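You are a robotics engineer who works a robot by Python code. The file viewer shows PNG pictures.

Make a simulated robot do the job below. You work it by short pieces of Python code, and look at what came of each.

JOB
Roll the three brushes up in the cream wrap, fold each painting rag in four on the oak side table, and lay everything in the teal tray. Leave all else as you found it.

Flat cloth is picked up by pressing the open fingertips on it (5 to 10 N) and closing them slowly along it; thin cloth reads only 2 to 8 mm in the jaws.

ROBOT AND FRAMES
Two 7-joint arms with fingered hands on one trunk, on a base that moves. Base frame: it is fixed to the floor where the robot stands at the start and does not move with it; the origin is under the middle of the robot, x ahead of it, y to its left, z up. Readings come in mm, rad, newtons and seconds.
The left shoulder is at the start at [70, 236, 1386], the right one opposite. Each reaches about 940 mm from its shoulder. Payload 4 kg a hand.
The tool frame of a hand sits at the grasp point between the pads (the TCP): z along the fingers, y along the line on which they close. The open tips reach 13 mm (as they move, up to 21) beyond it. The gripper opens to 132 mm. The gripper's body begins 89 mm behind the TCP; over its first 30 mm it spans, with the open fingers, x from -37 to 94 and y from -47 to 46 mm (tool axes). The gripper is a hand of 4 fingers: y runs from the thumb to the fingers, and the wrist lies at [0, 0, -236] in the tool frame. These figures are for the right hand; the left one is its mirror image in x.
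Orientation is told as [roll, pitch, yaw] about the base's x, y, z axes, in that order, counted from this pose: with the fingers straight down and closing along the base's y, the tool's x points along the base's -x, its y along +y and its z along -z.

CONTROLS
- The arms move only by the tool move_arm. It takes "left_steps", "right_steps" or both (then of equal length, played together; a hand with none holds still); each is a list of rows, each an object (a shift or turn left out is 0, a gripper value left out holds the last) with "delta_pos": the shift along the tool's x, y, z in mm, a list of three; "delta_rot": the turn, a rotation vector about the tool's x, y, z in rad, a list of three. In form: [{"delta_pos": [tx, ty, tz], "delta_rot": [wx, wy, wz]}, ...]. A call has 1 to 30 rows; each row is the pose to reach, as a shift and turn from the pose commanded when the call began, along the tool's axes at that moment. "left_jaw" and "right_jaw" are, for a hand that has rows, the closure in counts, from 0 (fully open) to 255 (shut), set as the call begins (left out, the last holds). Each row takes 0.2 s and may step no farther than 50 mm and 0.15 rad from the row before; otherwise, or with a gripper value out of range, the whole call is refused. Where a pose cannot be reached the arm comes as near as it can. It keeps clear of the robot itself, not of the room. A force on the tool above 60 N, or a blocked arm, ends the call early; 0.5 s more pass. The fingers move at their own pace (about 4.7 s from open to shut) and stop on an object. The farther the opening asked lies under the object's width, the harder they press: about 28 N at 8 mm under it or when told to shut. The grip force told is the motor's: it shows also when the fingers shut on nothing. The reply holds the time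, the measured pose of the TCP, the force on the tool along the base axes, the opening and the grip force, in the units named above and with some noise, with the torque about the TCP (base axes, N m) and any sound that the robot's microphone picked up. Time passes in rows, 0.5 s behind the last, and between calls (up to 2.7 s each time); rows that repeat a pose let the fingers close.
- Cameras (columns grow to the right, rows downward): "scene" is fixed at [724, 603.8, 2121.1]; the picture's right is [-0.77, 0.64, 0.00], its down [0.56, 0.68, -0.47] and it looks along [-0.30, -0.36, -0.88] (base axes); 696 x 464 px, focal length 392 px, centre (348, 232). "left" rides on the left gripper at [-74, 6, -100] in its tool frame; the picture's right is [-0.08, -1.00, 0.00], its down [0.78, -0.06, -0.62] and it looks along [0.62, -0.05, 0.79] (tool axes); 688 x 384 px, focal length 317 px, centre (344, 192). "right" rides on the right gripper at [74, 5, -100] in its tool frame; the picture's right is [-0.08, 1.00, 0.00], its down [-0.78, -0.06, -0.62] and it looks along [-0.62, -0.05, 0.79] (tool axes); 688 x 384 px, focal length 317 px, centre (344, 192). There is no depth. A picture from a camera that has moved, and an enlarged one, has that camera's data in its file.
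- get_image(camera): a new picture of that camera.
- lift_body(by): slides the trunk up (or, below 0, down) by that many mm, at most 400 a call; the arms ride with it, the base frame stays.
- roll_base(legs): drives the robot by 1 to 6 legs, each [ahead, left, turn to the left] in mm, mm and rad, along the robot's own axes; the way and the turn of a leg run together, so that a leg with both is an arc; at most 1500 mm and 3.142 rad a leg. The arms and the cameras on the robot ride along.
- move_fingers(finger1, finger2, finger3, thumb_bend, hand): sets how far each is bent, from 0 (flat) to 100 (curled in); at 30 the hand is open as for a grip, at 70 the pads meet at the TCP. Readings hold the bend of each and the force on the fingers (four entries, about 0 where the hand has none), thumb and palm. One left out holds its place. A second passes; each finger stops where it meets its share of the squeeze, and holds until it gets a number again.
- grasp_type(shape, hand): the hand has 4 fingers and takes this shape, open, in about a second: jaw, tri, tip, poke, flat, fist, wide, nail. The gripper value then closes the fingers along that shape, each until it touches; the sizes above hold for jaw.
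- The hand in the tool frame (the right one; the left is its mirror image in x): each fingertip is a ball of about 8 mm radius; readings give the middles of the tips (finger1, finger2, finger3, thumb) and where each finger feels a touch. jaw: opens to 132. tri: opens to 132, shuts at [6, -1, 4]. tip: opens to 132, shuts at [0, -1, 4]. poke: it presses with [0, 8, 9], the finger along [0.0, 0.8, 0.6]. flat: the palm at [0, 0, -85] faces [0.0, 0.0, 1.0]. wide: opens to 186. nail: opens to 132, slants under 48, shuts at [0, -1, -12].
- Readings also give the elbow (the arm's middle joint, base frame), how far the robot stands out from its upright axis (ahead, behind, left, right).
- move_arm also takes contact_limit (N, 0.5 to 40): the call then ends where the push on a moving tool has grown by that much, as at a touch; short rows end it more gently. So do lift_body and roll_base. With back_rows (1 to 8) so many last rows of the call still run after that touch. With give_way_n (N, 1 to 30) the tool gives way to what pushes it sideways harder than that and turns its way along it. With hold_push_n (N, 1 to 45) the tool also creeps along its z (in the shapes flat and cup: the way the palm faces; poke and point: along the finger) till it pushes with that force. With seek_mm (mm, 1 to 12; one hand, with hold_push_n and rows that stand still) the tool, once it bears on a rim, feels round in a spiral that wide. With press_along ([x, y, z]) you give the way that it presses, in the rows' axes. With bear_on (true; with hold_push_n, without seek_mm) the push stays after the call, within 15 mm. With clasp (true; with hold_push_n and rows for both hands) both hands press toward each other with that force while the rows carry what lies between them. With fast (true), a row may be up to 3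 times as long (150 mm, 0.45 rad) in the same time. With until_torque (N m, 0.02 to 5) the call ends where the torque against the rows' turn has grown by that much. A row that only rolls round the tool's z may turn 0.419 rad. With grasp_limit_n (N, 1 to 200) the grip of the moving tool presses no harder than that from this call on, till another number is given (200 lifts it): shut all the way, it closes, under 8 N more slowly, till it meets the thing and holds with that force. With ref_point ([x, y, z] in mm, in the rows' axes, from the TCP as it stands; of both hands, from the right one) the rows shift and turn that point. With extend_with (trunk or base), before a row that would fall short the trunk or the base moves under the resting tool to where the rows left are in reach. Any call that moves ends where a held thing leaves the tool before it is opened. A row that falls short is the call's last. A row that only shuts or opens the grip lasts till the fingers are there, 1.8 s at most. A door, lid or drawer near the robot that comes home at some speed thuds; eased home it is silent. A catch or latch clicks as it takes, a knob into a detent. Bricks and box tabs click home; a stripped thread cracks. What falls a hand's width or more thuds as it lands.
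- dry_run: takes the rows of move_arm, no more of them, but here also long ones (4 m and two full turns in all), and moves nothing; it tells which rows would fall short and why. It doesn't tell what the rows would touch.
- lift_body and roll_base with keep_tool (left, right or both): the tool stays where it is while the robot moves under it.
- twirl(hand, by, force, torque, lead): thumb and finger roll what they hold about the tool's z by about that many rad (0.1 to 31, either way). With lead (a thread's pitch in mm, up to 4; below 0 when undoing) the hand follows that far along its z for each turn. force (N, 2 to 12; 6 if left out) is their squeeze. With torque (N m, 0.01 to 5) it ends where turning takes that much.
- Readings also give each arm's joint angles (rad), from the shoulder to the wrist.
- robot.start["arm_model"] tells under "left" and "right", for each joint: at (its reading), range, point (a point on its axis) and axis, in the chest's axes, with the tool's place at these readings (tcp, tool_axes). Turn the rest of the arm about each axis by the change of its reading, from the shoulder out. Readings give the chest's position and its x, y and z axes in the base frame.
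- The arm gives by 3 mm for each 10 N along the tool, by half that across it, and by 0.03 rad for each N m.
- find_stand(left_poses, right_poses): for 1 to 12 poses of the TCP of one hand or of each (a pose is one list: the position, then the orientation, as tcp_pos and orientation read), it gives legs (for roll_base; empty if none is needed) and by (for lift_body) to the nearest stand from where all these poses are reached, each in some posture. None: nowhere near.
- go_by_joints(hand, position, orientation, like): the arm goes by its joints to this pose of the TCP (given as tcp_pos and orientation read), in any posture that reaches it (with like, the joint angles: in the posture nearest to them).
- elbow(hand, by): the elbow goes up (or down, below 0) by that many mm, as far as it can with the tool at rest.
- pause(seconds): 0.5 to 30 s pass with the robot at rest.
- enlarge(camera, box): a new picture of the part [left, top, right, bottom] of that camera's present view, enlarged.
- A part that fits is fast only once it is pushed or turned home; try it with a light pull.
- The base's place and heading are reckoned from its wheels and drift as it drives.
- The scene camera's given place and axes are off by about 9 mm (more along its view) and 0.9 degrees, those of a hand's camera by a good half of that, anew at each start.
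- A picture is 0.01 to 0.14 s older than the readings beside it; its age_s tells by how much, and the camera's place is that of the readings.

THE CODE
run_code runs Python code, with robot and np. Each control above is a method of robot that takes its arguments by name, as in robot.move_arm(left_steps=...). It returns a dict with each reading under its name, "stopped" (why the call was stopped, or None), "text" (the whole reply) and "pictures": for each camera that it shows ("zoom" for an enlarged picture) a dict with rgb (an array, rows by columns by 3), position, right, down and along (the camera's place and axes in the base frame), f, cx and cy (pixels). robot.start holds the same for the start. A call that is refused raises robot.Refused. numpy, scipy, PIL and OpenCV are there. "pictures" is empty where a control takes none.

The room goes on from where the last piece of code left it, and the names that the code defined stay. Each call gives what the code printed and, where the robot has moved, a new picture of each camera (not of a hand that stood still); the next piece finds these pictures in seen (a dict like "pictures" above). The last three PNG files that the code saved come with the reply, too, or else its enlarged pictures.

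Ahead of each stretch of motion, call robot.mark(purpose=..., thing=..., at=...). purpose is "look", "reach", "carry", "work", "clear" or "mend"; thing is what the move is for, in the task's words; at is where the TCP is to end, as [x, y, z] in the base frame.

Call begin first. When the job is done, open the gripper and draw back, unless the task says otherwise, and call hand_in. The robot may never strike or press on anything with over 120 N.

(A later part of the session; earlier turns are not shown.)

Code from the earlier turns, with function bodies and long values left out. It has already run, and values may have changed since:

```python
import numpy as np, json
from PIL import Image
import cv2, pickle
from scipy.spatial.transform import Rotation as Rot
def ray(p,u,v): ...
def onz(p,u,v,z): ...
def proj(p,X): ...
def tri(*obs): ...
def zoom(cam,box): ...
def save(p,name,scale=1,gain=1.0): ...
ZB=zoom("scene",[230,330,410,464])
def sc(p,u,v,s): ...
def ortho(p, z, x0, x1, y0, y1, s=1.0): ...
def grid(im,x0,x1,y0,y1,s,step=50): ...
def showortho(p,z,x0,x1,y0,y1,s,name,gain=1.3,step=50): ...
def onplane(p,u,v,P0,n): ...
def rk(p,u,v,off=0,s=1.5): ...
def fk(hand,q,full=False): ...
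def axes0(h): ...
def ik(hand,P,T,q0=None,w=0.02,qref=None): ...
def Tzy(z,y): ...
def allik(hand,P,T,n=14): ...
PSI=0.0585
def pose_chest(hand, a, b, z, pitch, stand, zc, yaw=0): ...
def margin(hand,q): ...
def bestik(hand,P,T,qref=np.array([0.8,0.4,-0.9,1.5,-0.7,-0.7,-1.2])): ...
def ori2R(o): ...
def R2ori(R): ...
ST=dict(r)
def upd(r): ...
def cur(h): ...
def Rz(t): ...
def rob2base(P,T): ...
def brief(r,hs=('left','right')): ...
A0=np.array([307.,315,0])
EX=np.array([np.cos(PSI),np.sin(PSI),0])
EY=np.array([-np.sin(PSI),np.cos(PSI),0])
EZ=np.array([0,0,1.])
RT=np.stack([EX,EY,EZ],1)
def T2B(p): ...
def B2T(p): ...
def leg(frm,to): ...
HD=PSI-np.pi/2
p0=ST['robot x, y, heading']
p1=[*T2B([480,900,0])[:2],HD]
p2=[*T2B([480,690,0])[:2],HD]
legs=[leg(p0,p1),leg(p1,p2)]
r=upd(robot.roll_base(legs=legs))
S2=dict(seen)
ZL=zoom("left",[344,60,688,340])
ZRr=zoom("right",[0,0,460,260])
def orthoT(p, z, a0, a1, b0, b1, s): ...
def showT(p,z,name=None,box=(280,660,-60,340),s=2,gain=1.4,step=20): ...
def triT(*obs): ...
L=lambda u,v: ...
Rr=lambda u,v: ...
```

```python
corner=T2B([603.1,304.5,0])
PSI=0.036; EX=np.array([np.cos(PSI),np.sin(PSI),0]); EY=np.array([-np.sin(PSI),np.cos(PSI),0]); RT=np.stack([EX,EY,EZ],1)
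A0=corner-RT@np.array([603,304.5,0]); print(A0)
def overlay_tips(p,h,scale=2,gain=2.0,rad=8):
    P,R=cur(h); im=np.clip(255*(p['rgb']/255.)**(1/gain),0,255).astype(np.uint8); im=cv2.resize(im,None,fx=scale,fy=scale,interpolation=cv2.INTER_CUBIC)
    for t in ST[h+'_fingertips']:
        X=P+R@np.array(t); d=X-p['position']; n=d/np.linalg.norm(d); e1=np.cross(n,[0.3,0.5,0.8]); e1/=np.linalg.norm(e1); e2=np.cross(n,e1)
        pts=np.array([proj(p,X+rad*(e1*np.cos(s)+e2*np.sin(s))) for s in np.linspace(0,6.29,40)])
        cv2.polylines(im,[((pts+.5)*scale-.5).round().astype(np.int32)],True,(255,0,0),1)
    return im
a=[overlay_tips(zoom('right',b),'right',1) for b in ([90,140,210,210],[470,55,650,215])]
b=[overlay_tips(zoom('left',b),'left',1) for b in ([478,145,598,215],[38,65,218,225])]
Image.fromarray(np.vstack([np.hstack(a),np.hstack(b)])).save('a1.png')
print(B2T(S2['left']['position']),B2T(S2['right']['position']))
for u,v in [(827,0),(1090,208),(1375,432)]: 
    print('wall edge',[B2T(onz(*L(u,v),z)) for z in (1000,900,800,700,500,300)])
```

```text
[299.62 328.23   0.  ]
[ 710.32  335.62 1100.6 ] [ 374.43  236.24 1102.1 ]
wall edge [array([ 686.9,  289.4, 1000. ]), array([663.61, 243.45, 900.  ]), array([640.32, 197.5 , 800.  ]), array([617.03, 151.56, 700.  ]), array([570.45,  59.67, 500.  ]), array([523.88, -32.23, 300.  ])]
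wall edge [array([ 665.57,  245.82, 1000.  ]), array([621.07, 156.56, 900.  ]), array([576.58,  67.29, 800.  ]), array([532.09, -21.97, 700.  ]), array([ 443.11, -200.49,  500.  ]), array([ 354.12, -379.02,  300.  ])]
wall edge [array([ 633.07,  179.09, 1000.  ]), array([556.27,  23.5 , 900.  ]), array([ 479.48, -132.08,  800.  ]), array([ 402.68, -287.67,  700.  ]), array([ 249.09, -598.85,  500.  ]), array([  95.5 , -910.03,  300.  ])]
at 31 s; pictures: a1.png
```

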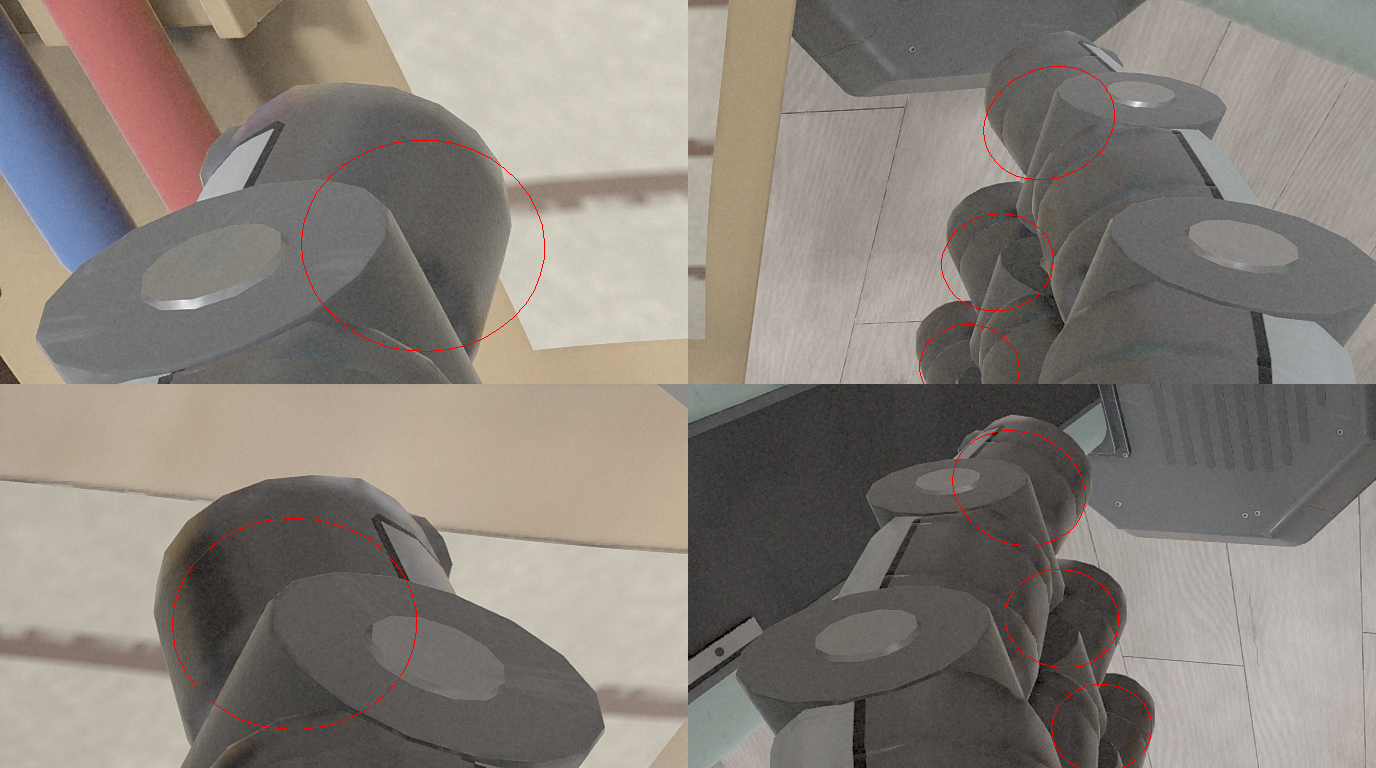

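```python
ZT0=863.5
def pT(p,u,v,z): return B2T(onz(p,u,v,z)).round(1)
for n,o in [("wrap FL",L(552,257)),("wrap FL",Rr(1206,579)),("wrap BL",L(1196,322)),("wrap BL",Rr(546,602)),("wrap FR",L(455,701)),("s3 back",Rr(349,199)),("s3 front",Rr(1235,155)),("s3 front",L(498,535)),("s5 front",L(464,672))]: print(n,pT(*o,ZT0))
for n,o in [("red end",L(1256,424)),("blue end",L(1315,428)),("green end",Rr(243,577)),("red",Rr(200,235)),("red",Rr(72,0)),("red",Rr(330,470)),("blue",Rr(150,295)),("blue",Rr(300,545)),("green",Rr(60,335))]: print(n,[pT(*o,z) for z in (877,881)])
# scene registration
SP=[(ZB,391,124),(ZB,568,328),(ZB,158,346),(ZB,280,226),(ZB,452,447)]
print([pT(*s,825) for s in SP])
```

```text
wrap FL [570.8 283.5 863.5]
wrap FL [569.6 287.8 863.5]
wrap BL [568.2  64.6 863.5]
wrap BL [568.2  68.4 863.5]
wrap FR [311.1 283.3 863.5]
s3 back [437.2  67.  863.5]
s3 front [438.3 285.2 863.5]
s3 front [437.5 280.6 863.5]
s5 front [337.  282.1 863.5]
red end [array([537.8,  31.5, 877. ]), array([540.9,  36.9, 881. ])]
blue end [array([538.2,   9.9, 877. ]), array([541.3,  15.7, 881. ])]
green end [array([542.5, -11.9, 877. ]), array([539.5,  -7.5, 881. ])]
red [array([440. ,  36.9, 877. ]), array([438.8,  40.4, 881. ])]
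red [array([391.6,  39. , 877. ]), array([391.3,  42.5, 881. ])]
red [array([506.1,  34.6, 877. ]), array([503.7,  38.1, 881. ])]
blue [array([453.8,  15.6, 877. ]), array([452.4,  19.5, 881. ])]
blue [array([531.4,  12.2, 877. ]), array([528.6,  16.1, 881. ])]
green [array([462.9, -14. , 877. ]), array([461.3,  -9.6, 881. ])]
[array([330. ,  68.7, 825. ]), array([325.7, 296.8, 825. ]), array([596.3,  74.7, 825. ]), array([459.7,  69.3, 825. ]), array([458.7, 296.6, 825. ])]
at 31 s; pictures: none, as the robot has not moved
```

```python
from scipy.spatial.transform import Slerp
def Rp(pitch,yaw=0,roll=0):
    # tool z at that elevation toward the rack (-b); three fingers on the near/lower side
    p=np.radians(pitch); z=np.array([0,-np.cos(p),np.sin(p)]); y=np.array([0,-np.sin(p),-np.cos(p)])
    return RT@Rz(np.radians(yaw))@Tzy(z,y)@Rz(np.radians(roll))
def cnt(w): return int(np.clip(round(255*(1-w/132.)),0,255))
def path(h,wps,smooth=25):
    P0,R_0=cur(h); Ps=[P0]+[T2B(w[0]) for w in wps]; Rs=[R_0]
    for w in wps: Rs.append(Rs[-1] if w[1] is None else w[1])
    return np.array(Ps),Rot.from_matrix(np.array(Rs))
def mkrows(spec,v=35,w=0.11,n=None,ease=True,hold=0):
    # spec: {hand:[(posT,R),...]}; all hands have equally many waypoints and pass them together
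    pp={h:path(h,s) for h,s in spec.items()}
    seg=np.max([np.maximum(np.linalg.norm(np.diff(P,axis=0),axis=1)/v,(R[:-1].inv()*R[1:]).magnitude()/w) for P,R in pp.values()],0)+1e-6
    s=np.r_[0,np.cumsum(seg)]; tot=s[-1]
    if n is None: n=max(1,int(np.ceil(tot+(1.5 if ease and tot>1.5 else 0))))
    wt=np.ones(n)
    if ease and n>=4: wt[0]=wt[-1]=0.45; wt[1]=wt[-2]=0.85
    u=np.cumsum(wt)/wt.sum()*tot; u[-1]=tot
    out={}
    for h,(P,R) in pp.items():
        Pi=np.stack([np.interp(u,s,P[:,k]) for k in range(3)],1); Ri=Slerp(s,R)(np.clip(u,0,tot))
        R_0=R[0].as_matrix()
        rows=[{'delta_pos':(R_0.T@(p-P[0])).tolist(),'delta_rot':Rot.from_matrix(R_0.T@ri.as_matrix()).as_rotvec().tolist()} for p,ri in zip(Pi,Ri)]
        out[h+'_steps']=rows+[rows[-1]]*hold
    return out
def tb(r,hs=None):
    if r.get('stopped'): print('STOPPED:',r['stopped'])
    for h in hs or ('left','right'):
        P,R=cur(h); z=RT.T@R[:,2]
        print(f"{h} t={ST['time_s']} T={B2T(P).round(1)} pitch={np.degrees(np.arctan2(z[2],-z[1])):.1f} F={(RT.T@np.array(ST[h+'_contact_force'])).round(1)} w={ST[h+'_width']} g={ST[h+'_grasp_force']} ff={ST[h+'_finger forces']} q={np.round(ST[h+'_joint angles'],2)} el={B2T(ST[h+'_elbow']).round()}")
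    for ln in r.get('text','').split('\n'):
        if any(k in ln for k in('sound','heard','short','note','touch','left the','slip')): print('   >',ln)
def mv(spec,jaw=None,v=35,w=0.11,n=None,ease=True,hold=0,quiet=False,**kw):
    rows=mkrows(spec,v,w,n,ease,hold)
    for h,o in (jaw or {}).items(): kw[h+'_jaw']=cnt(o)
    N=len(next(iter(rows.values()))); assert N<=30,N
    r=upd(robot.move_arm(**rows,**kw))
    if not quiet: tb(r,list(spec))
    return r
def dry(spec,**k):
    r=robot.dry_run(**mkrows(spec,**k)); print(r['text'])
def mark(purpose,thing,p): robot.mark(purpose=purpose,thing=thing,at=T2B(p).round().tolist())
mark("reach","red brush",[441,50,920])
r=upd(robot.lift_body(by=-70)); tb(r)
dry({'right':[([441,50,920],Rp(-72))]})
```

```text
left t=32.3 T=[636.6 325.1 931.1] pitch=-90.1 F=[ 0.2 -0.1  0. ] w=131.7 g=0.1 ff=[0.1, 0.0, 0.0, 0.0, 0.0, 0.1] q=[ 1.78  0.58 -2.11  2.27 -1.13 -0.13  0.04] el=[ 891.  332. 1369.]
right t=32.3 T=[448.4 230.7 930.8] pitch=-90.0 F=[ 0.5 -0.1 -0.1] w=131.7 g=0.1 ff=[0.0, 0.1, 0.0, 0.2, 0.0, 0.1] q=[ 1.77  0.24 -2.06  1.84 -1.1   0.07  0.  ] el=[ 197.  274. 1373.]
every row is in reach
right fingertips at the last pose, as now bent (base frame): [[713.0, 462.0, 892.0], [736.0, 463.0, 892.0], [759.0, 464.0, 892.0], [742.0, 322.0, 939.0]]
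at 32 s; pictures: scene, right, left
```

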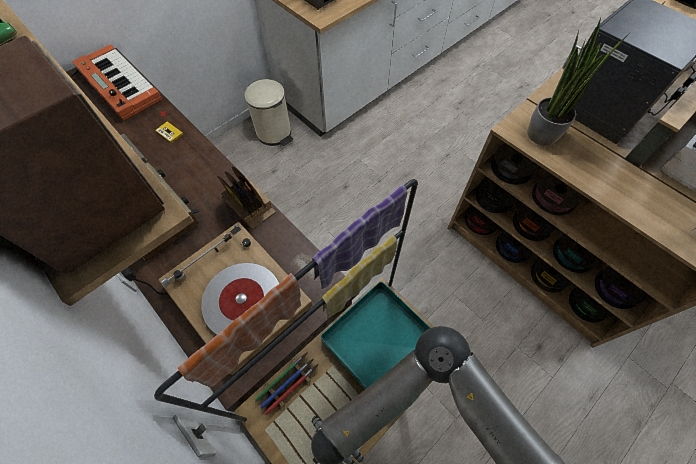

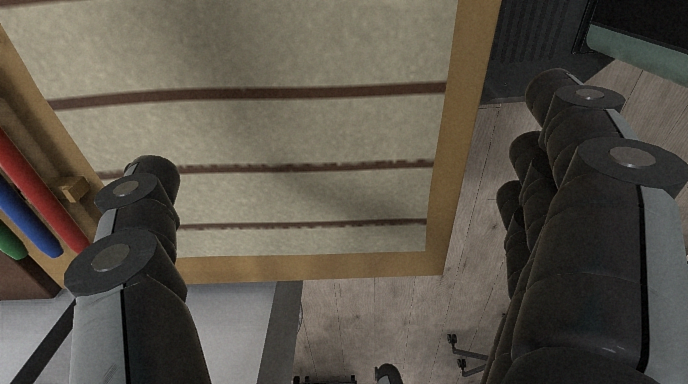

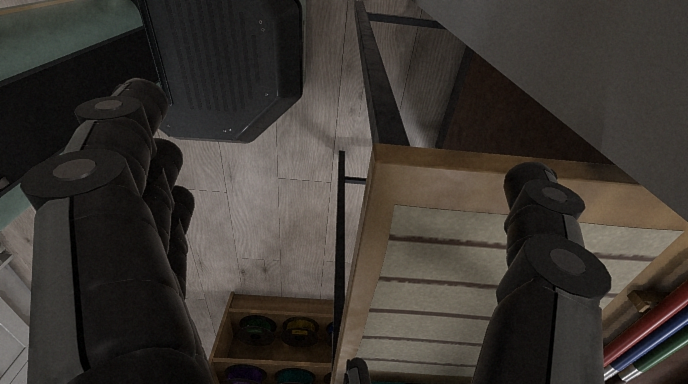

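```python
S3=dict(seen)
r=mv({'right':[([441,52,925],Rp(-72))]},jaw={'right':20},v=16,hold=4)
print(ST['right_fingertips'],ST['right_bend'])
q=np.array(ST['right_joint angles'])
def armpts(h):
    C=np.array(ST['chest position']); Ax=np.array(ST['chest axes']).T
    return [B2T(C+Ax@p).round() for p in fk(h,np.array(ST[h+'_joint angles']),True)[2][3:]]
print(armpts('right'))
```

```text
right t=35.8 T=[441.   51.9 924.9] pitch=-71.9 F=[ 0.1 -0.   0. ] w=20.7 g=0.0 ff=[0.0, 0.0, 0.1, 0.0, 0.1, 0.0] q=[ 1.74  0.16 -2.16  1.44 -0.96 -0.08 -0.24] el=[ 221.  270. 1360.]
[[23.4, 18.4, 4.4], [0.1, 18.2, 4.0], [-22.7, 17.1, 5.0], [0.0, -19.8, 4.6]] [64.0, 64.0, 64.0, 64.0]
[array([ 220.,  268., 1359.]), array([ 438.,  147., 1228.]), array([ 440.,  128., 1151.]), array([ 440.,  111., 1099.])]
at 36 s; pictures: scene, right
```

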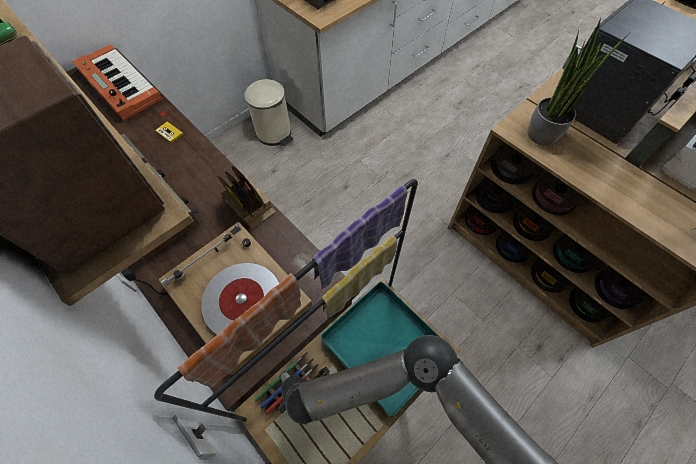

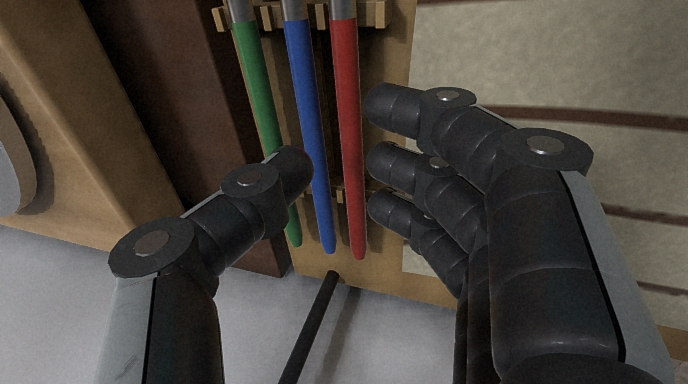

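```python
S4=dict(seen)
Z5=zoom('right',[190,0,480,290]); 
im=overlay_tips(Z5,'right',2,1.6,9); Image.fromarray(im).save('a1.png'); print(im.shape)
showT(S4['right'],879,'a2.png',box=(360,600,-50,110),s=5,step=10)
```

```text
(768, 1376, 3)
at 36 s; pictures: a1.png, a2.png
```

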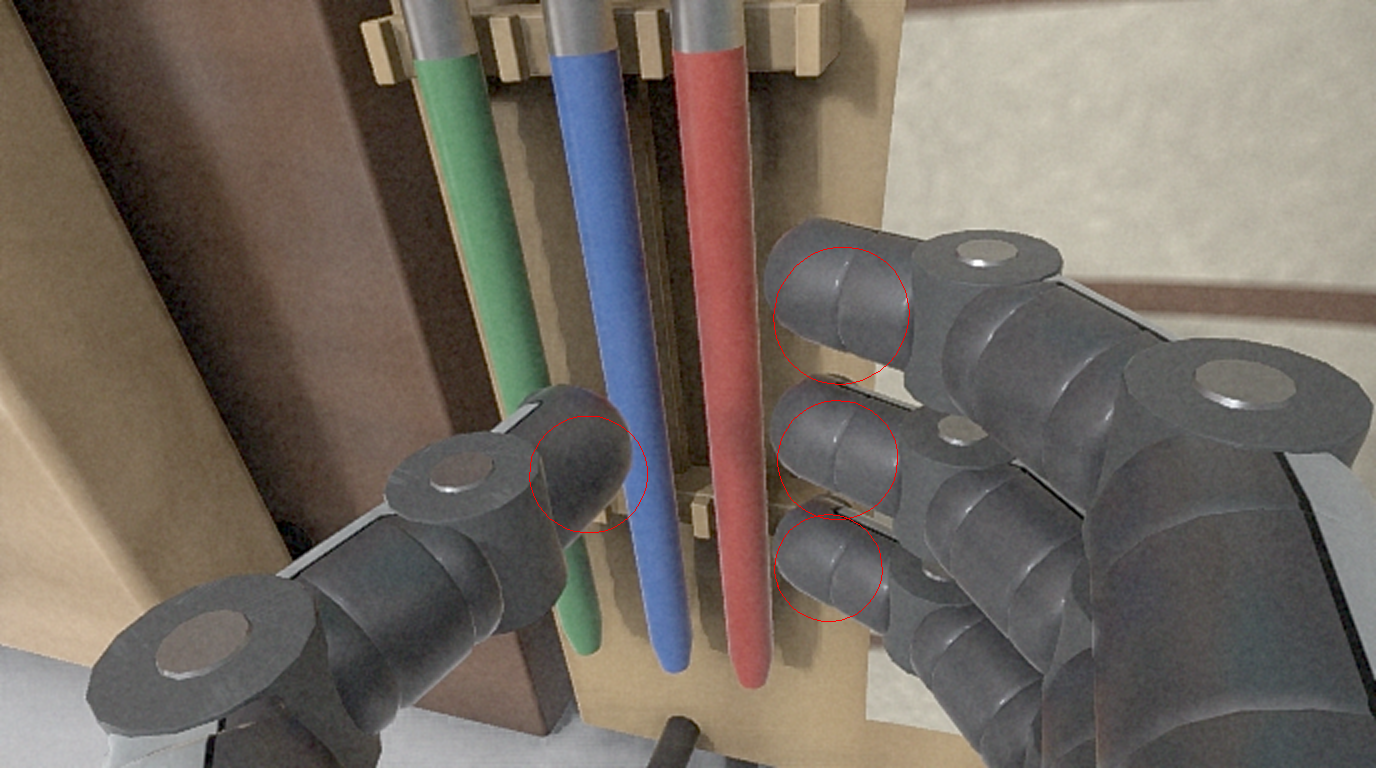

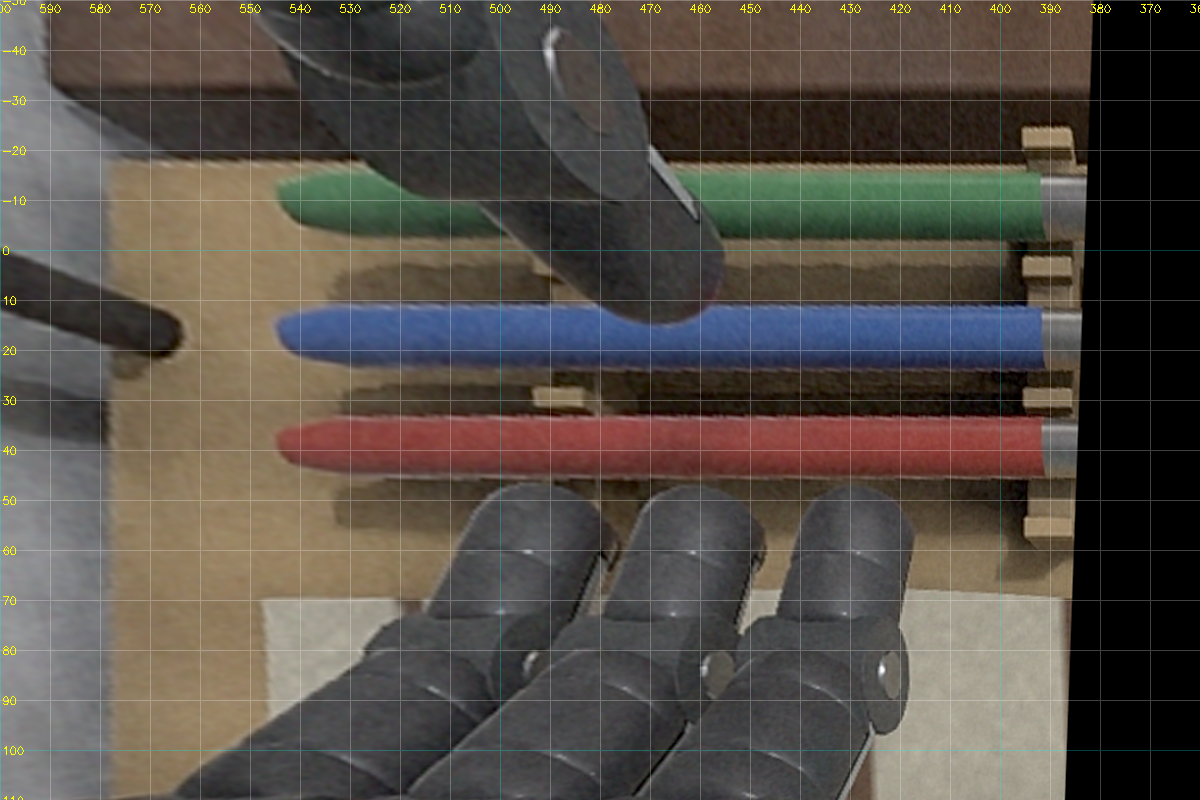

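```python
COR={'right':(1.8,4.3),'left':(0.3,1.5)}
def cc(p,h):
    q=dict(p); q['position']=np.array(p['position'])+COR[h][0]*np.array(p['right'])+COR[h][1]*np.array(p['down']); return q
def zoomc(h,box): return cc(zoom(h,box),h)
def pic(h): return cc(robot.get_image(camera=h)['pictures'][h],h)
ZLc,ZRc,Z5c=cc(ZL,'left'),cc(ZRr,'right'),cc(Z5,'right')
L=lambda u,v:sc(ZLc,u,v,2); Rr=lambda u,v:sc(ZRc,u,v,2); R5=lambda u,v:sc(Z5c,u,v,2)
print('wrap BL',triT(Rr(546,602),R5(866,719)),triT(Rr(546,602),R5(866,719),L(1196,322)))
print('wrap FL',triT(Rr(1206,579),L(552,257)),triT(Rr(1206,579),(cc(S3['right'],'right'),425.5,251)))
print('tooth rb',triT(Rr(278,420),R5(702,517)))
print('tooth bg',triT(Rr(189,424),R5(598,505)))
print('green end',triT(Rr(243,577),R5(585,651)))
print('blue end',triT(L(1315,428),R5(675,668)))
print('red end',triT(L(1256,424),R5(751,684)))
for z in (878,880,882): print(z,pT(*R5(722,300),z),pT(*R5(618,300),z),pT(*R5(505,300),z))
```

```text
wrap BL (array([571.6,  70.1, 865.8]), [0.4, 0.4]) (array([569.8,  70.4, 868.1]), [1.0, 1.0, 1.4])
wrap FL (array([571.6, 286.5, 868.9]), [2.5, 2.5]) (array([574.6, 290.3, 864.1]), [0.4, 0.4])
tooth rb (array([492.1,  31.6, 880.5]), [0.7, 0.7])
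tooth bg (array([493.4,   4.7, 879.2]), [0.0, 0.0])
green end (array([542.9,  -5.7, 884. ]), [0.2, 0.2])
blue end (array([542.5,  20.7, 884.8]), [0.7, 0.7])
red end (array([542.4,  42.1, 885.1]), [0.7, 0.7])
878 [438.4  40.  878. ] [439.8  18.  878. ] [441.6  -8.4 878. ]
880 [437.4  40.7 880. ] [438.9  19.  880. ] [440.6  -7.  880. ]
882 [436.5  41.4 882. ] [437.9  20.  882. ] [439.6  -5.6 882. ]
at 36 s; pictures: none, as the robot has not moved
```

```python
mark("reach","red brush",[440,48.6,886.6])
r=mv({'right':[([440,48.6,905],Rp(-75)),([440,48.6,886.6],None)]},jaw={'right':16},v=6,contact_limit=6)
save(zoom('right',[190,0,480,290]),'a1.png',1.5,1.6)
```

```text
right t=38.0 T=[440.2  48.1 886.6] pitch=-74.8 F=[-0.1 -0.2  0.1] w=16.6 g=0.1 ff=[0.0, 0.0, 0.0, 0.0, 0.0, 0.0] q=[ 1.66  0.15 -2.14  1.33 -0.95 -0.04 -0.32] el=[ 228.  268. 1326.]
at 38 s; pictures: scene, right, a1.png
```

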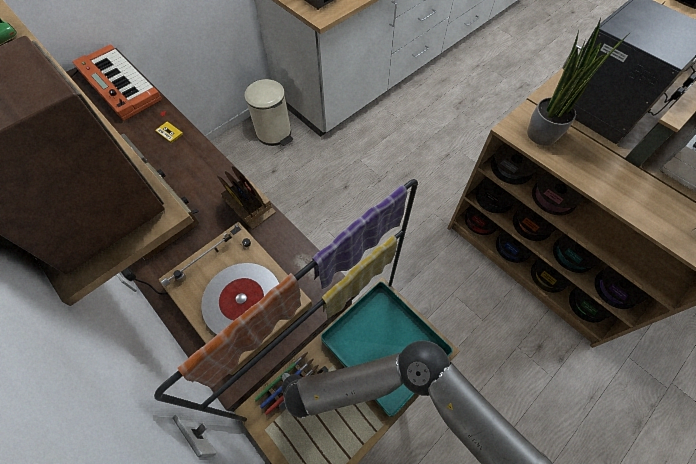

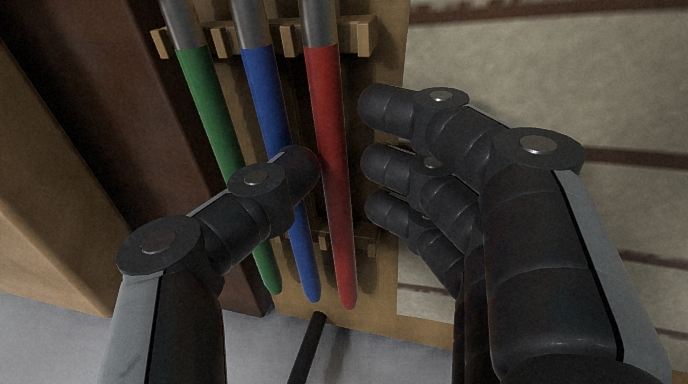

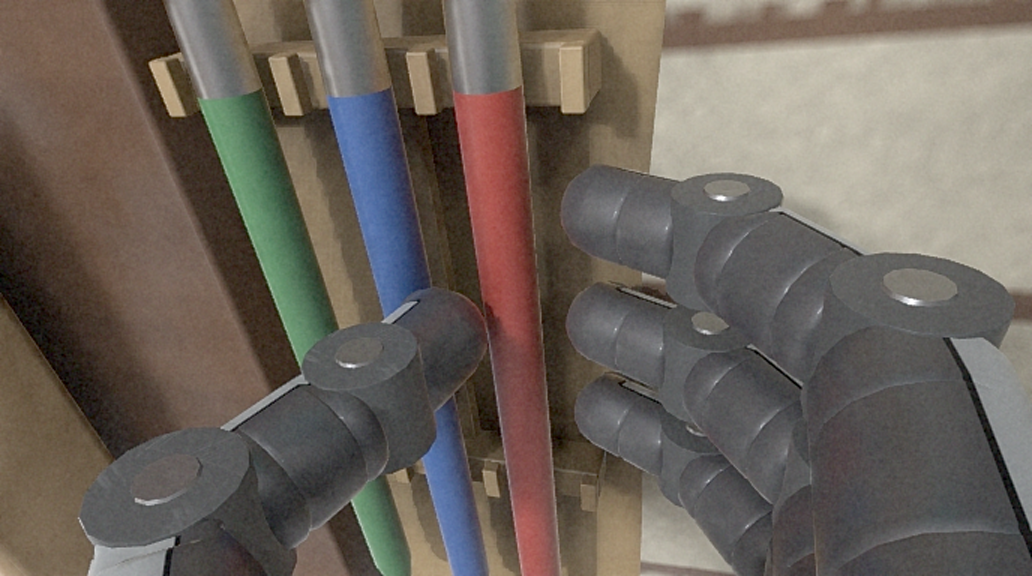

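```python
Z6=zoomc('right',[190,0,480,290]); R6=lambda u,v:sc(Z6,u,v,1.5)
for n,a,b in [('t1',(381,52),(169,87)),('t2',(508,47),(289,85)),('t3',(651,44),(422,82)),('t4',(809,39),(573,78)),('ferr red top',(710,53),(489,94)),('ferr blue top',(585,56),(361,95)),('far tooth',(702,517),(491,482))]:
    print(n,triT(R5(*a),R6(*b)))
print('far tooth',triT(Rr(278,420),R6(491,482)), 'far tooth4',triT(Rr(375,413),R6(588,496)))
print('near t4',triT(Rr(160,8),R6(573,78)))
P,R=cur('right'); print([B2T(P+R@np.array(t)).round(1) for t in ST['right_fingertips']])
print(pT(*R6(482,335),878),pT(*R6(543,335),878),pT(*R6(482,335),872),pT(*R6(543,335),872))
```

```text
t1 (array([394.2, -20.9, 879.2]), [0.2, 0.2])
t2 (array([394.2,   4.9, 878.6]), [0.0, 0.0])
t3 (array([394.3,  31.1, 878.5]), [0.2, 0.2])
t4 (array([395.2,  56.1, 873.7]), [0.1, 0.1])
ferr red top (array([396.1,  42. , 878.9]), [0.7, 0.7])
ferr blue top (array([395.4,  20.5, 881.4]), [0.0, 0.0])
far tooth (array([491. ,  31.9, 880.8]), [0.3, 0.3])
far tooth (array([492.8,  30.7, 879.7]), [0.4, 0.4]) far tooth4 (array([492.8,  57.1, 879.1]), [0.0, 0.0])
near t4 (array([396.2,  56.1, 876.5]), [1.6, 1.6])
[array([417.8,  62.4, 877.4]), array([440.6,  61.7, 878. ]), array([462.8,  62.3, 877.6]), array([439.5,  30.2, 887.4])]
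[446.1  34.4 878. ] [444.7  48.4 878. ] [450.4  31.7 872. ] [448.9  46.5 872. ]
at 38 s; pictures: 041_zoom.png
```

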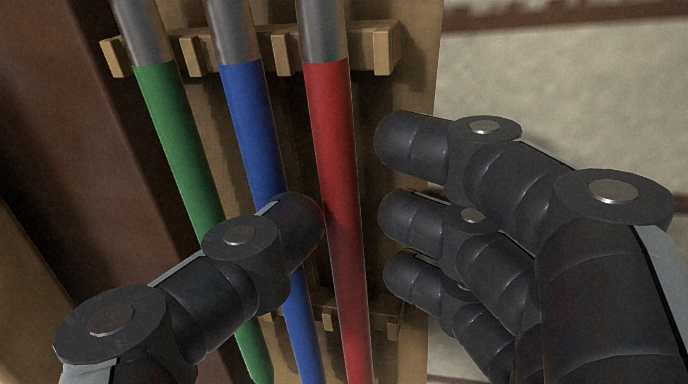

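```python
r=mv({'right':[([440,48.0,883],Rp(-75))]},v=2,contact_limit=3)
r=mv({'right':[(B2T(cur('right')[0]),None)]},jaw={'right':0},hold=4,grasp_limit_n=7)
print(r['text'])
save(zoom('right',[190,0,480,290]),'a1.png',1.5,1.6)
```

```text
right t=39.0 T=[440.8  48.5 883.5] pitch=-75.4 F=[ 0.2 -0.5  1.1] w=16.6 g=0.1 ff=[0.0, 0.0, 0.0, 0.0, 0.9, 0.0] q=[ 1.65  0.13 -2.15  1.31 -0.96 -0.03 -0.33] el=[ 233.  268. 1324.]
   > right_touch: [-, -, -, [-0.1, -9.7, 7.9]]
right t=41.2 T=[440.5  48.4 883.6] pitch=-75.3 F=[ 0.3 -0.3  1.2] w=6.7 g=6.3 ff=[1.8, 1.9, 1.3, 0.0, 5.2, 0.0] q=[ 1.65  0.13 -2.15  1.31 -0.96 -0.03 -0.33] el=[ 232.  267. 1324.]
   > right_touch: [[23.2, -0.1, 6.4], [-0.1, 0.9, 7.4], [-23.7, 1.2, 6.9], [-0.2, -10.4, 7.5]]
time_s: 41.2
left_tcp_pos: [924.3, 676.1, 930.3]
left_orientation: [0.002, 0.003, 0.061]
left_contact_force: [0.1, -0.1, 0.1]
left_mean force: [0.09, 0.0, 0.17]
left_ft_torque: [0.01, 0.01, 0.0]
left_width: 131.7
left_grasp_force: 0.0
left_shape: jaw
left_bend: [30.0, 30.0, 30.0, 30.0]
left_finger forces: [0.0, 0.1, 0.1, 0.0, 0.0, 0.1]
left_fingertips: [[-23.4, 73.7, 4.0], [-0.4, 74.7, 5.1], [22.7, 73.9, 4.5], [0.0, -75.9, 4.4]]
left_joint angles: [1.799, 0.586, -2.103, 2.281, -1.136, -0.112, 0.047]
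left_elbow: [1179.0, 693.2, 1366.0]
right_tcp_pos: [738.1, 392.5, 883.6]
right_orientation: [-0.257, 0.005, 0.037]
right_contact_force: [0.3, -0.3, 1.2]
right_mean force: [0.3, -0.38, 1.0]
right_ft_torque: [-0.01, 0.07, -0.03]
right_width: 6.7
right_grasp_force: 6.3
right_shape: jaw
right_bend: [71.0, 70.0, 70.0, 65.0]
right_finger forces: [1.8, 1.9, 1.3, 0.0, 5.2, 0.0]
right_fingertips: [[23.2, 7.0, 4.5], [0.1, 6.4, 5.7], [-22.9, 7.0, 5.6], [-0.1, -16.5, 3.1]]
right_touch: [[23.2, -0.1, 6.4], [-0.1, 0.9, 7.4], [-23.7, 1.2, 6.9], [-0.2, -10.4, 7.5]]
right_joint angles: [1.651, 0.133, -2.149, 1.309, -0.956, -0.03, -0.326]
right_elbow: [522.1, 603.9, 1323.7]
right joints allow a turn about the tool's z of: [3.84, -2.967]
trunk travel left (down, up): [-792.0, 148.0]
robot x, y, heading: [748.3, 1038.8, -1.514]
stands out: [700.0, 290.0, 480.0, 340.0]
chest position: [752.2, 1032.0, 1312.9]
chest axes: [[0.063, -0.998, -0.0039], [0.998, 0.063, -0.0006], [0.0008, -0.0038, 1.0]]
at 41 s; pictures: scene, right, a1.png
```

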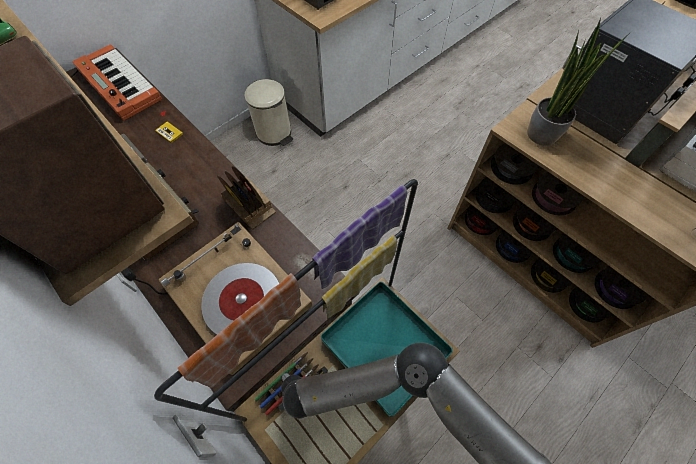

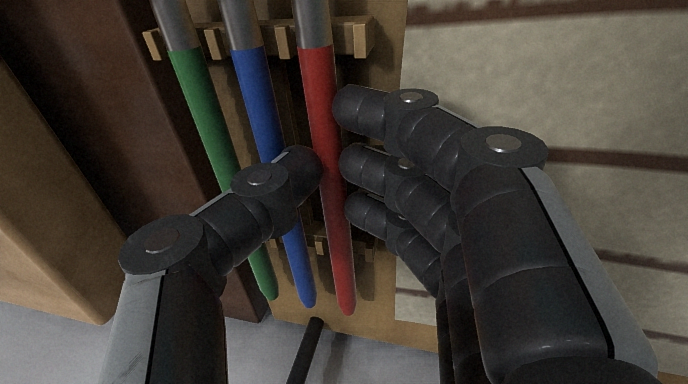

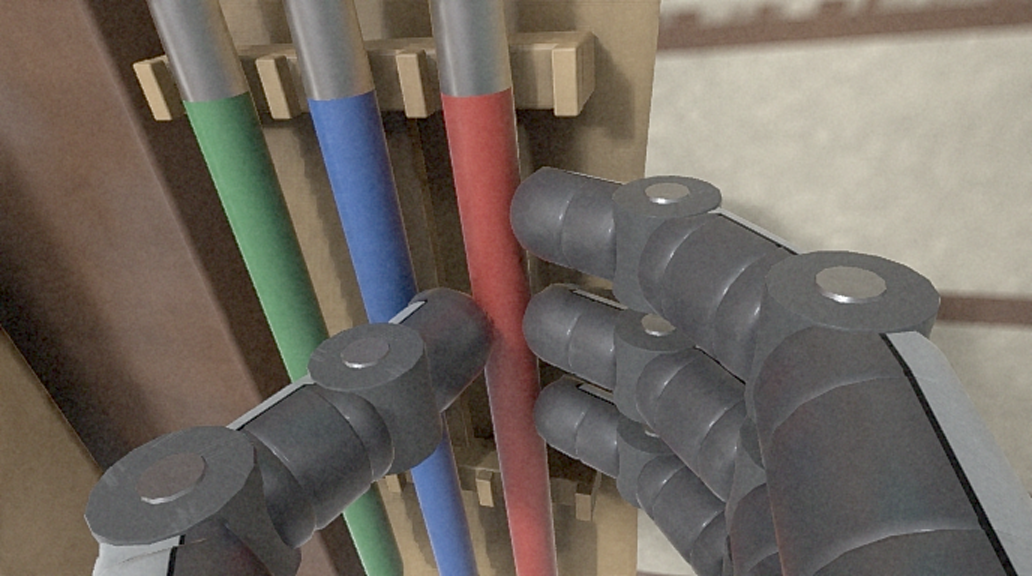

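```python
mark("carry","red brush",[440,188,876])
r=mv({'right':[([440.5,48.4,905],Rp(-75)),([440,90,915],Rp(-77)),([440,170,905],Rp(-80)),([440,188,886],Rp(-80))]},v=20)
```

```text
STOPPED: stopped in row 4 (right hand): the held thing left the tool; the commanded pose is now the measured one
right t=42.2 T=[439.9  68.  909.4] pitch=-75.7 F=[ 0.3  0.1 -0.2] w=0.0 g=0.1 ff=[0.0, 0.0, 0.0, 0.1, 0.0, 0.0] q=[ 1.7   0.18 -2.11  1.43 -1.   -0.04 -0.27] el=[ 217.  269. 1342.]
   > stopped in row 4 (right hand): the held thing left the tool; the commanded pose is now the measured one
at 42 s; pictures: scene, right
```

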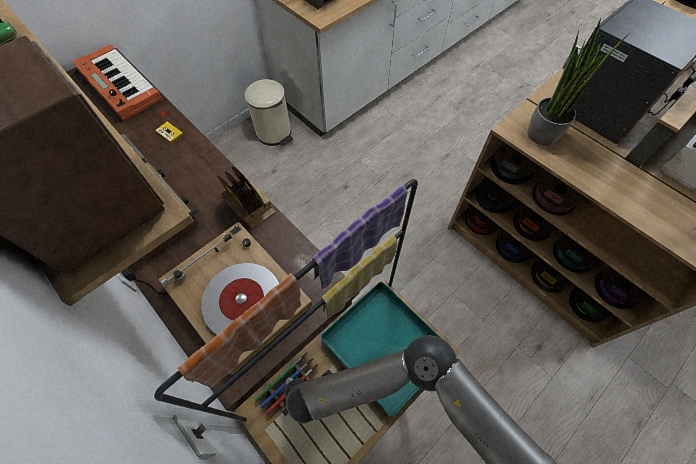

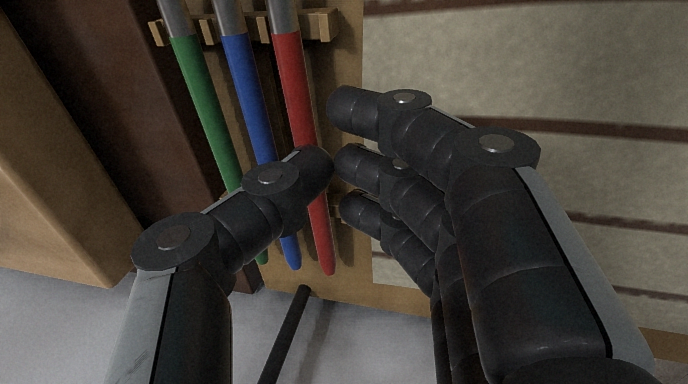

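```python
def tcp_for(pT_,tool_pt,R):  # TCP (table frame) that puts a tool-frame point at pT_
    return np.array(pT_,float)-RT.T@R@np.array(tool_pt,float)
Rb=Rp(-72); TH=[0,-17,4.3]
mark("mend","red brush",tcp_for([440,33.5,880],TH,Rb))
r=mv({'right':[(tcp_for([440,30,895],TH,Rb),Rb)]},jaw={'right':15},v=8,hold=1)
print(ST['right_fingertips'])
r=mv({'right':[(tcp_for([440,30,885],TH,Rb),Rb),(tcp_for([440,35.5,882],TH,Rb),Rb),(tcp_for([440,33.5,879.8],TH,Rb),Rb)]},v=2.5,contact_limit=5)
save(zoom('right',[190,0,480,290]),'a1.png',1.5,1.6)
```

```text
right t=43.6 T=[440.4  47.6 893.8] pitch=-72.1 F=[ 0.1 -0.   0.2] w=15.5 g=0.0 ff=[0.0, 0.0, 0.0, 0.1, 0.0, 0.1] q=[ 1.67  0.16 -2.14  1.38 -0.95 -0.11 -0.3 ] el=[ 223.  268. 1330.]
[[22.7, 14.7, 4.7], [0.2, 14.3, 4.7], [-23.4, 15.0, 5.2], [0.3, -16.6, 2.7]]
right t=46.1 T=[439.8  50.1 878.5] pitch=-72.0 F=[-0.  -0.2  0.3] w=13.7 g=0.0 ff=[0.1, 0.1, 0.0, 0.0, 0.0, 0.1] q=[ 1.64  0.16 -2.14  1.37 -0.93 -0.13 -0.3 ] el=[ 224.  268. 1320.]
at 46 s; pictures: scene, right, a1.png
```

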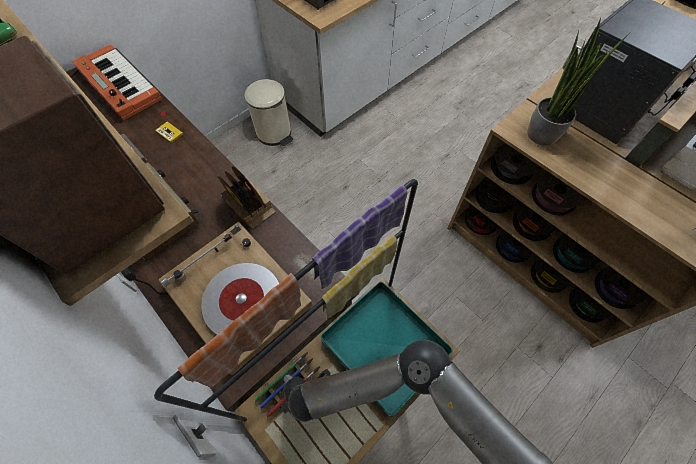

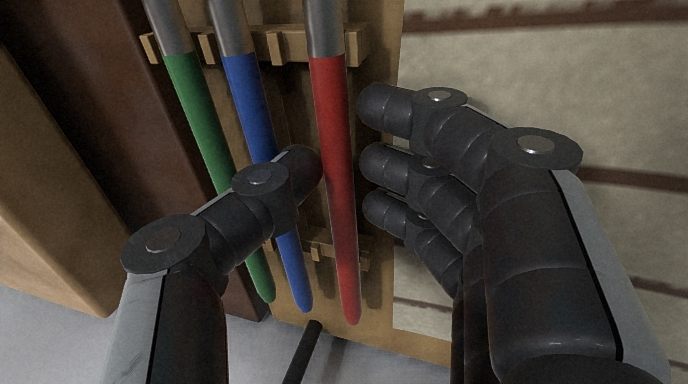

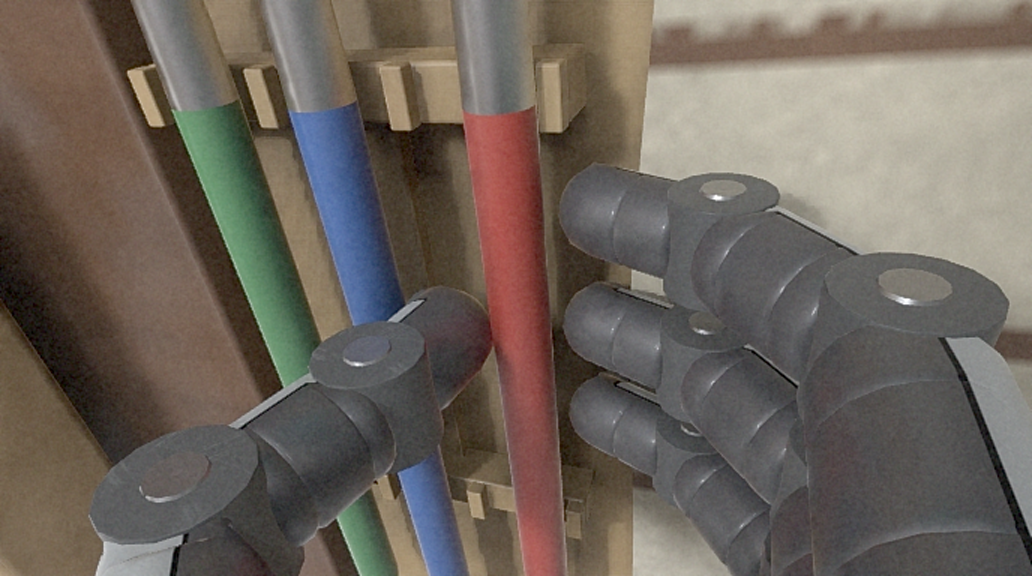

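```python
def here(h): return (B2T(cur(h)[0]),None)
r=mv({'right':[here('right')]},jaw={'right':0},hold=2,grasp_limit_n=8)
print(ST['right_fingertips'])
```

```text
right t=47.4 T=[439.8  49.7 879. ] pitch=-72.0 F=[ 0.  -2.2  0.2] w=7.4 g=7.7 ff=[2.3, 2.3, 2.2, 0.0, 8.3, 0.0] q=[ 1.64  0.16 -2.14  1.37 -0.93 -0.13 -0.3 ] el=[ 224.  268. 1320.]
   > right_touch: [[23.1, 5.7, 3.9], [1.3, 6.5, 3.9], [-23.2, 6.0, 4.7], [-0.9, -6.2, 2.2]]
[[22.9, 11.1, 4.4], [-0.1, 11.3, 5.0], [-23.0, 12.4, 4.9], [-0.7, -13.1, 4.4]]
at 47 s; pictures: scene, right
```

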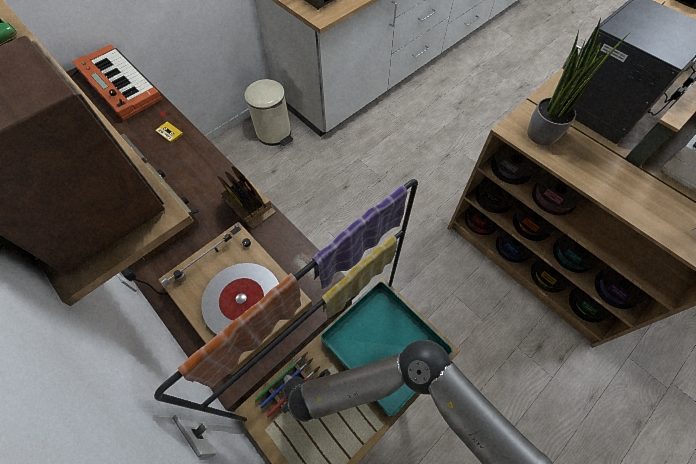

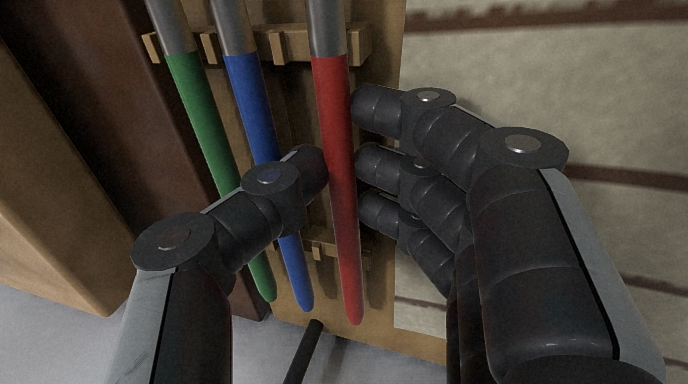

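```python
mark("carry","red brush",[439,178,875])
r=mv({'right':[([439.8,48.5,905],Rp(-74)),([439,90,915],Rp(-80)),([439,165,902],Rp(-88)),([439,178,884],Rp(-88))]},v=20)
if not r['stopped']:
    r=mv({'right':[([439,178,870],None)]},v=2.5,ease=False,contact_limit=2)
```

```text
right t=49.9 T=[438.3 178.8 883.7] pitch=-88.0 F=[-0.2 -0.3 -0.1] w=7.8 g=7.9 ff=[2.7, 2.5, 2.5, 0.0, 7.4, 0.1] q=[ 1.66  0.24 -2.07  1.64 -1.08  0.02 -0.15] el=[ 198.  270. 1329.]
   > right_touch: [[23.3, 5.5, 5.0], [0.7, 5.7, 3.8], [-23.3, 6.6, 4.2], [0.5, -5.4, 2.2]]
STOPPED: stopped in row 6 (right hand): the force on the tool changed by as much as was asked; the commanded pose now lies on the row's line, as far along as the tool got
right t=51.6 T=[439.6 177.7 874. ] pitch=-88.0 F=[ 0.1 -0.   0.8] w=7.8 g=8.5 ff=[3.1, 2.5, 2.6, 0.0, 7.6, 0.0] q=[ 1.64  0.23 -2.08  1.62 -1.07  0.01 -0.16] el=[ 201.  270. 1322.]
   > right_touch: [[22.7, 5.6, 4.3], [0.2, 6.1, 4.2], [-22.3, 5.8, 3.5], [0.1, -6.1, 2.6]]
at 52 s; pictures: scene, right
```

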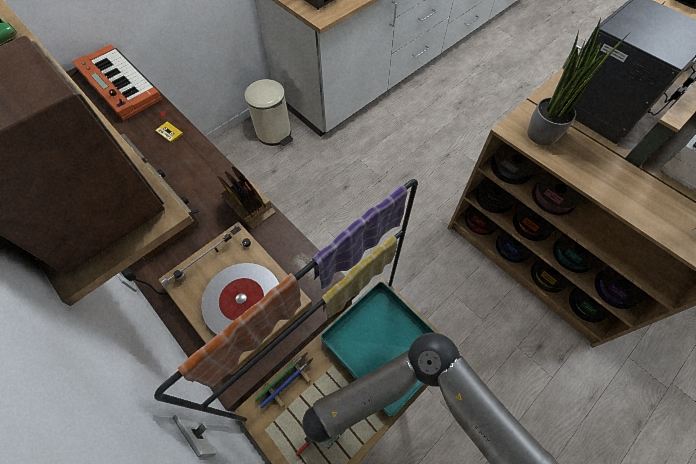

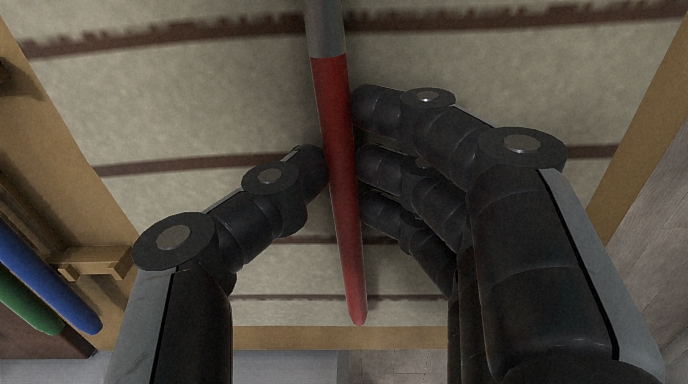

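```python
mark("clear","red brush",[439,178,895])
r=mv({'right':[([439.5,177.7,874.8],None)]},jaw={'right':16},hold=2,quiet=True)
mark("reach","blue brush",tcp_for([440,8.8,879.8],TH,Rb))
r=mv({'right':[([439.5,177.7,897],None),([440,120,915],Rp(-82)),([440,40,915],Rb),(tcp_for([440,3.5,898],TH,Rb),Rb)]},v=22)
Z=zoomc('right',[190,0,480,290]);save(Z,'a1.png',1.5,1.6)
showT(pic('right'),880,'a2.png',box=(360,600,-50,220),s=3.5,step=10)
```

```text
right t=55.3 T=[440.   20.6 897.1] pitch=-72.3 F=[ 0.2 -0.  -0.1] w=17.4 g=0.2 ff=[0.1, 0.0, 0.0, 0.0, 0.0, 0.1] q=[ 1.66  0.12 -2.14  1.25 -0.95 -0.05 -0.36] el=[ 236.  267. 1326.]
at 55 s; pictures: scene, right, a1.png, a2.png
```

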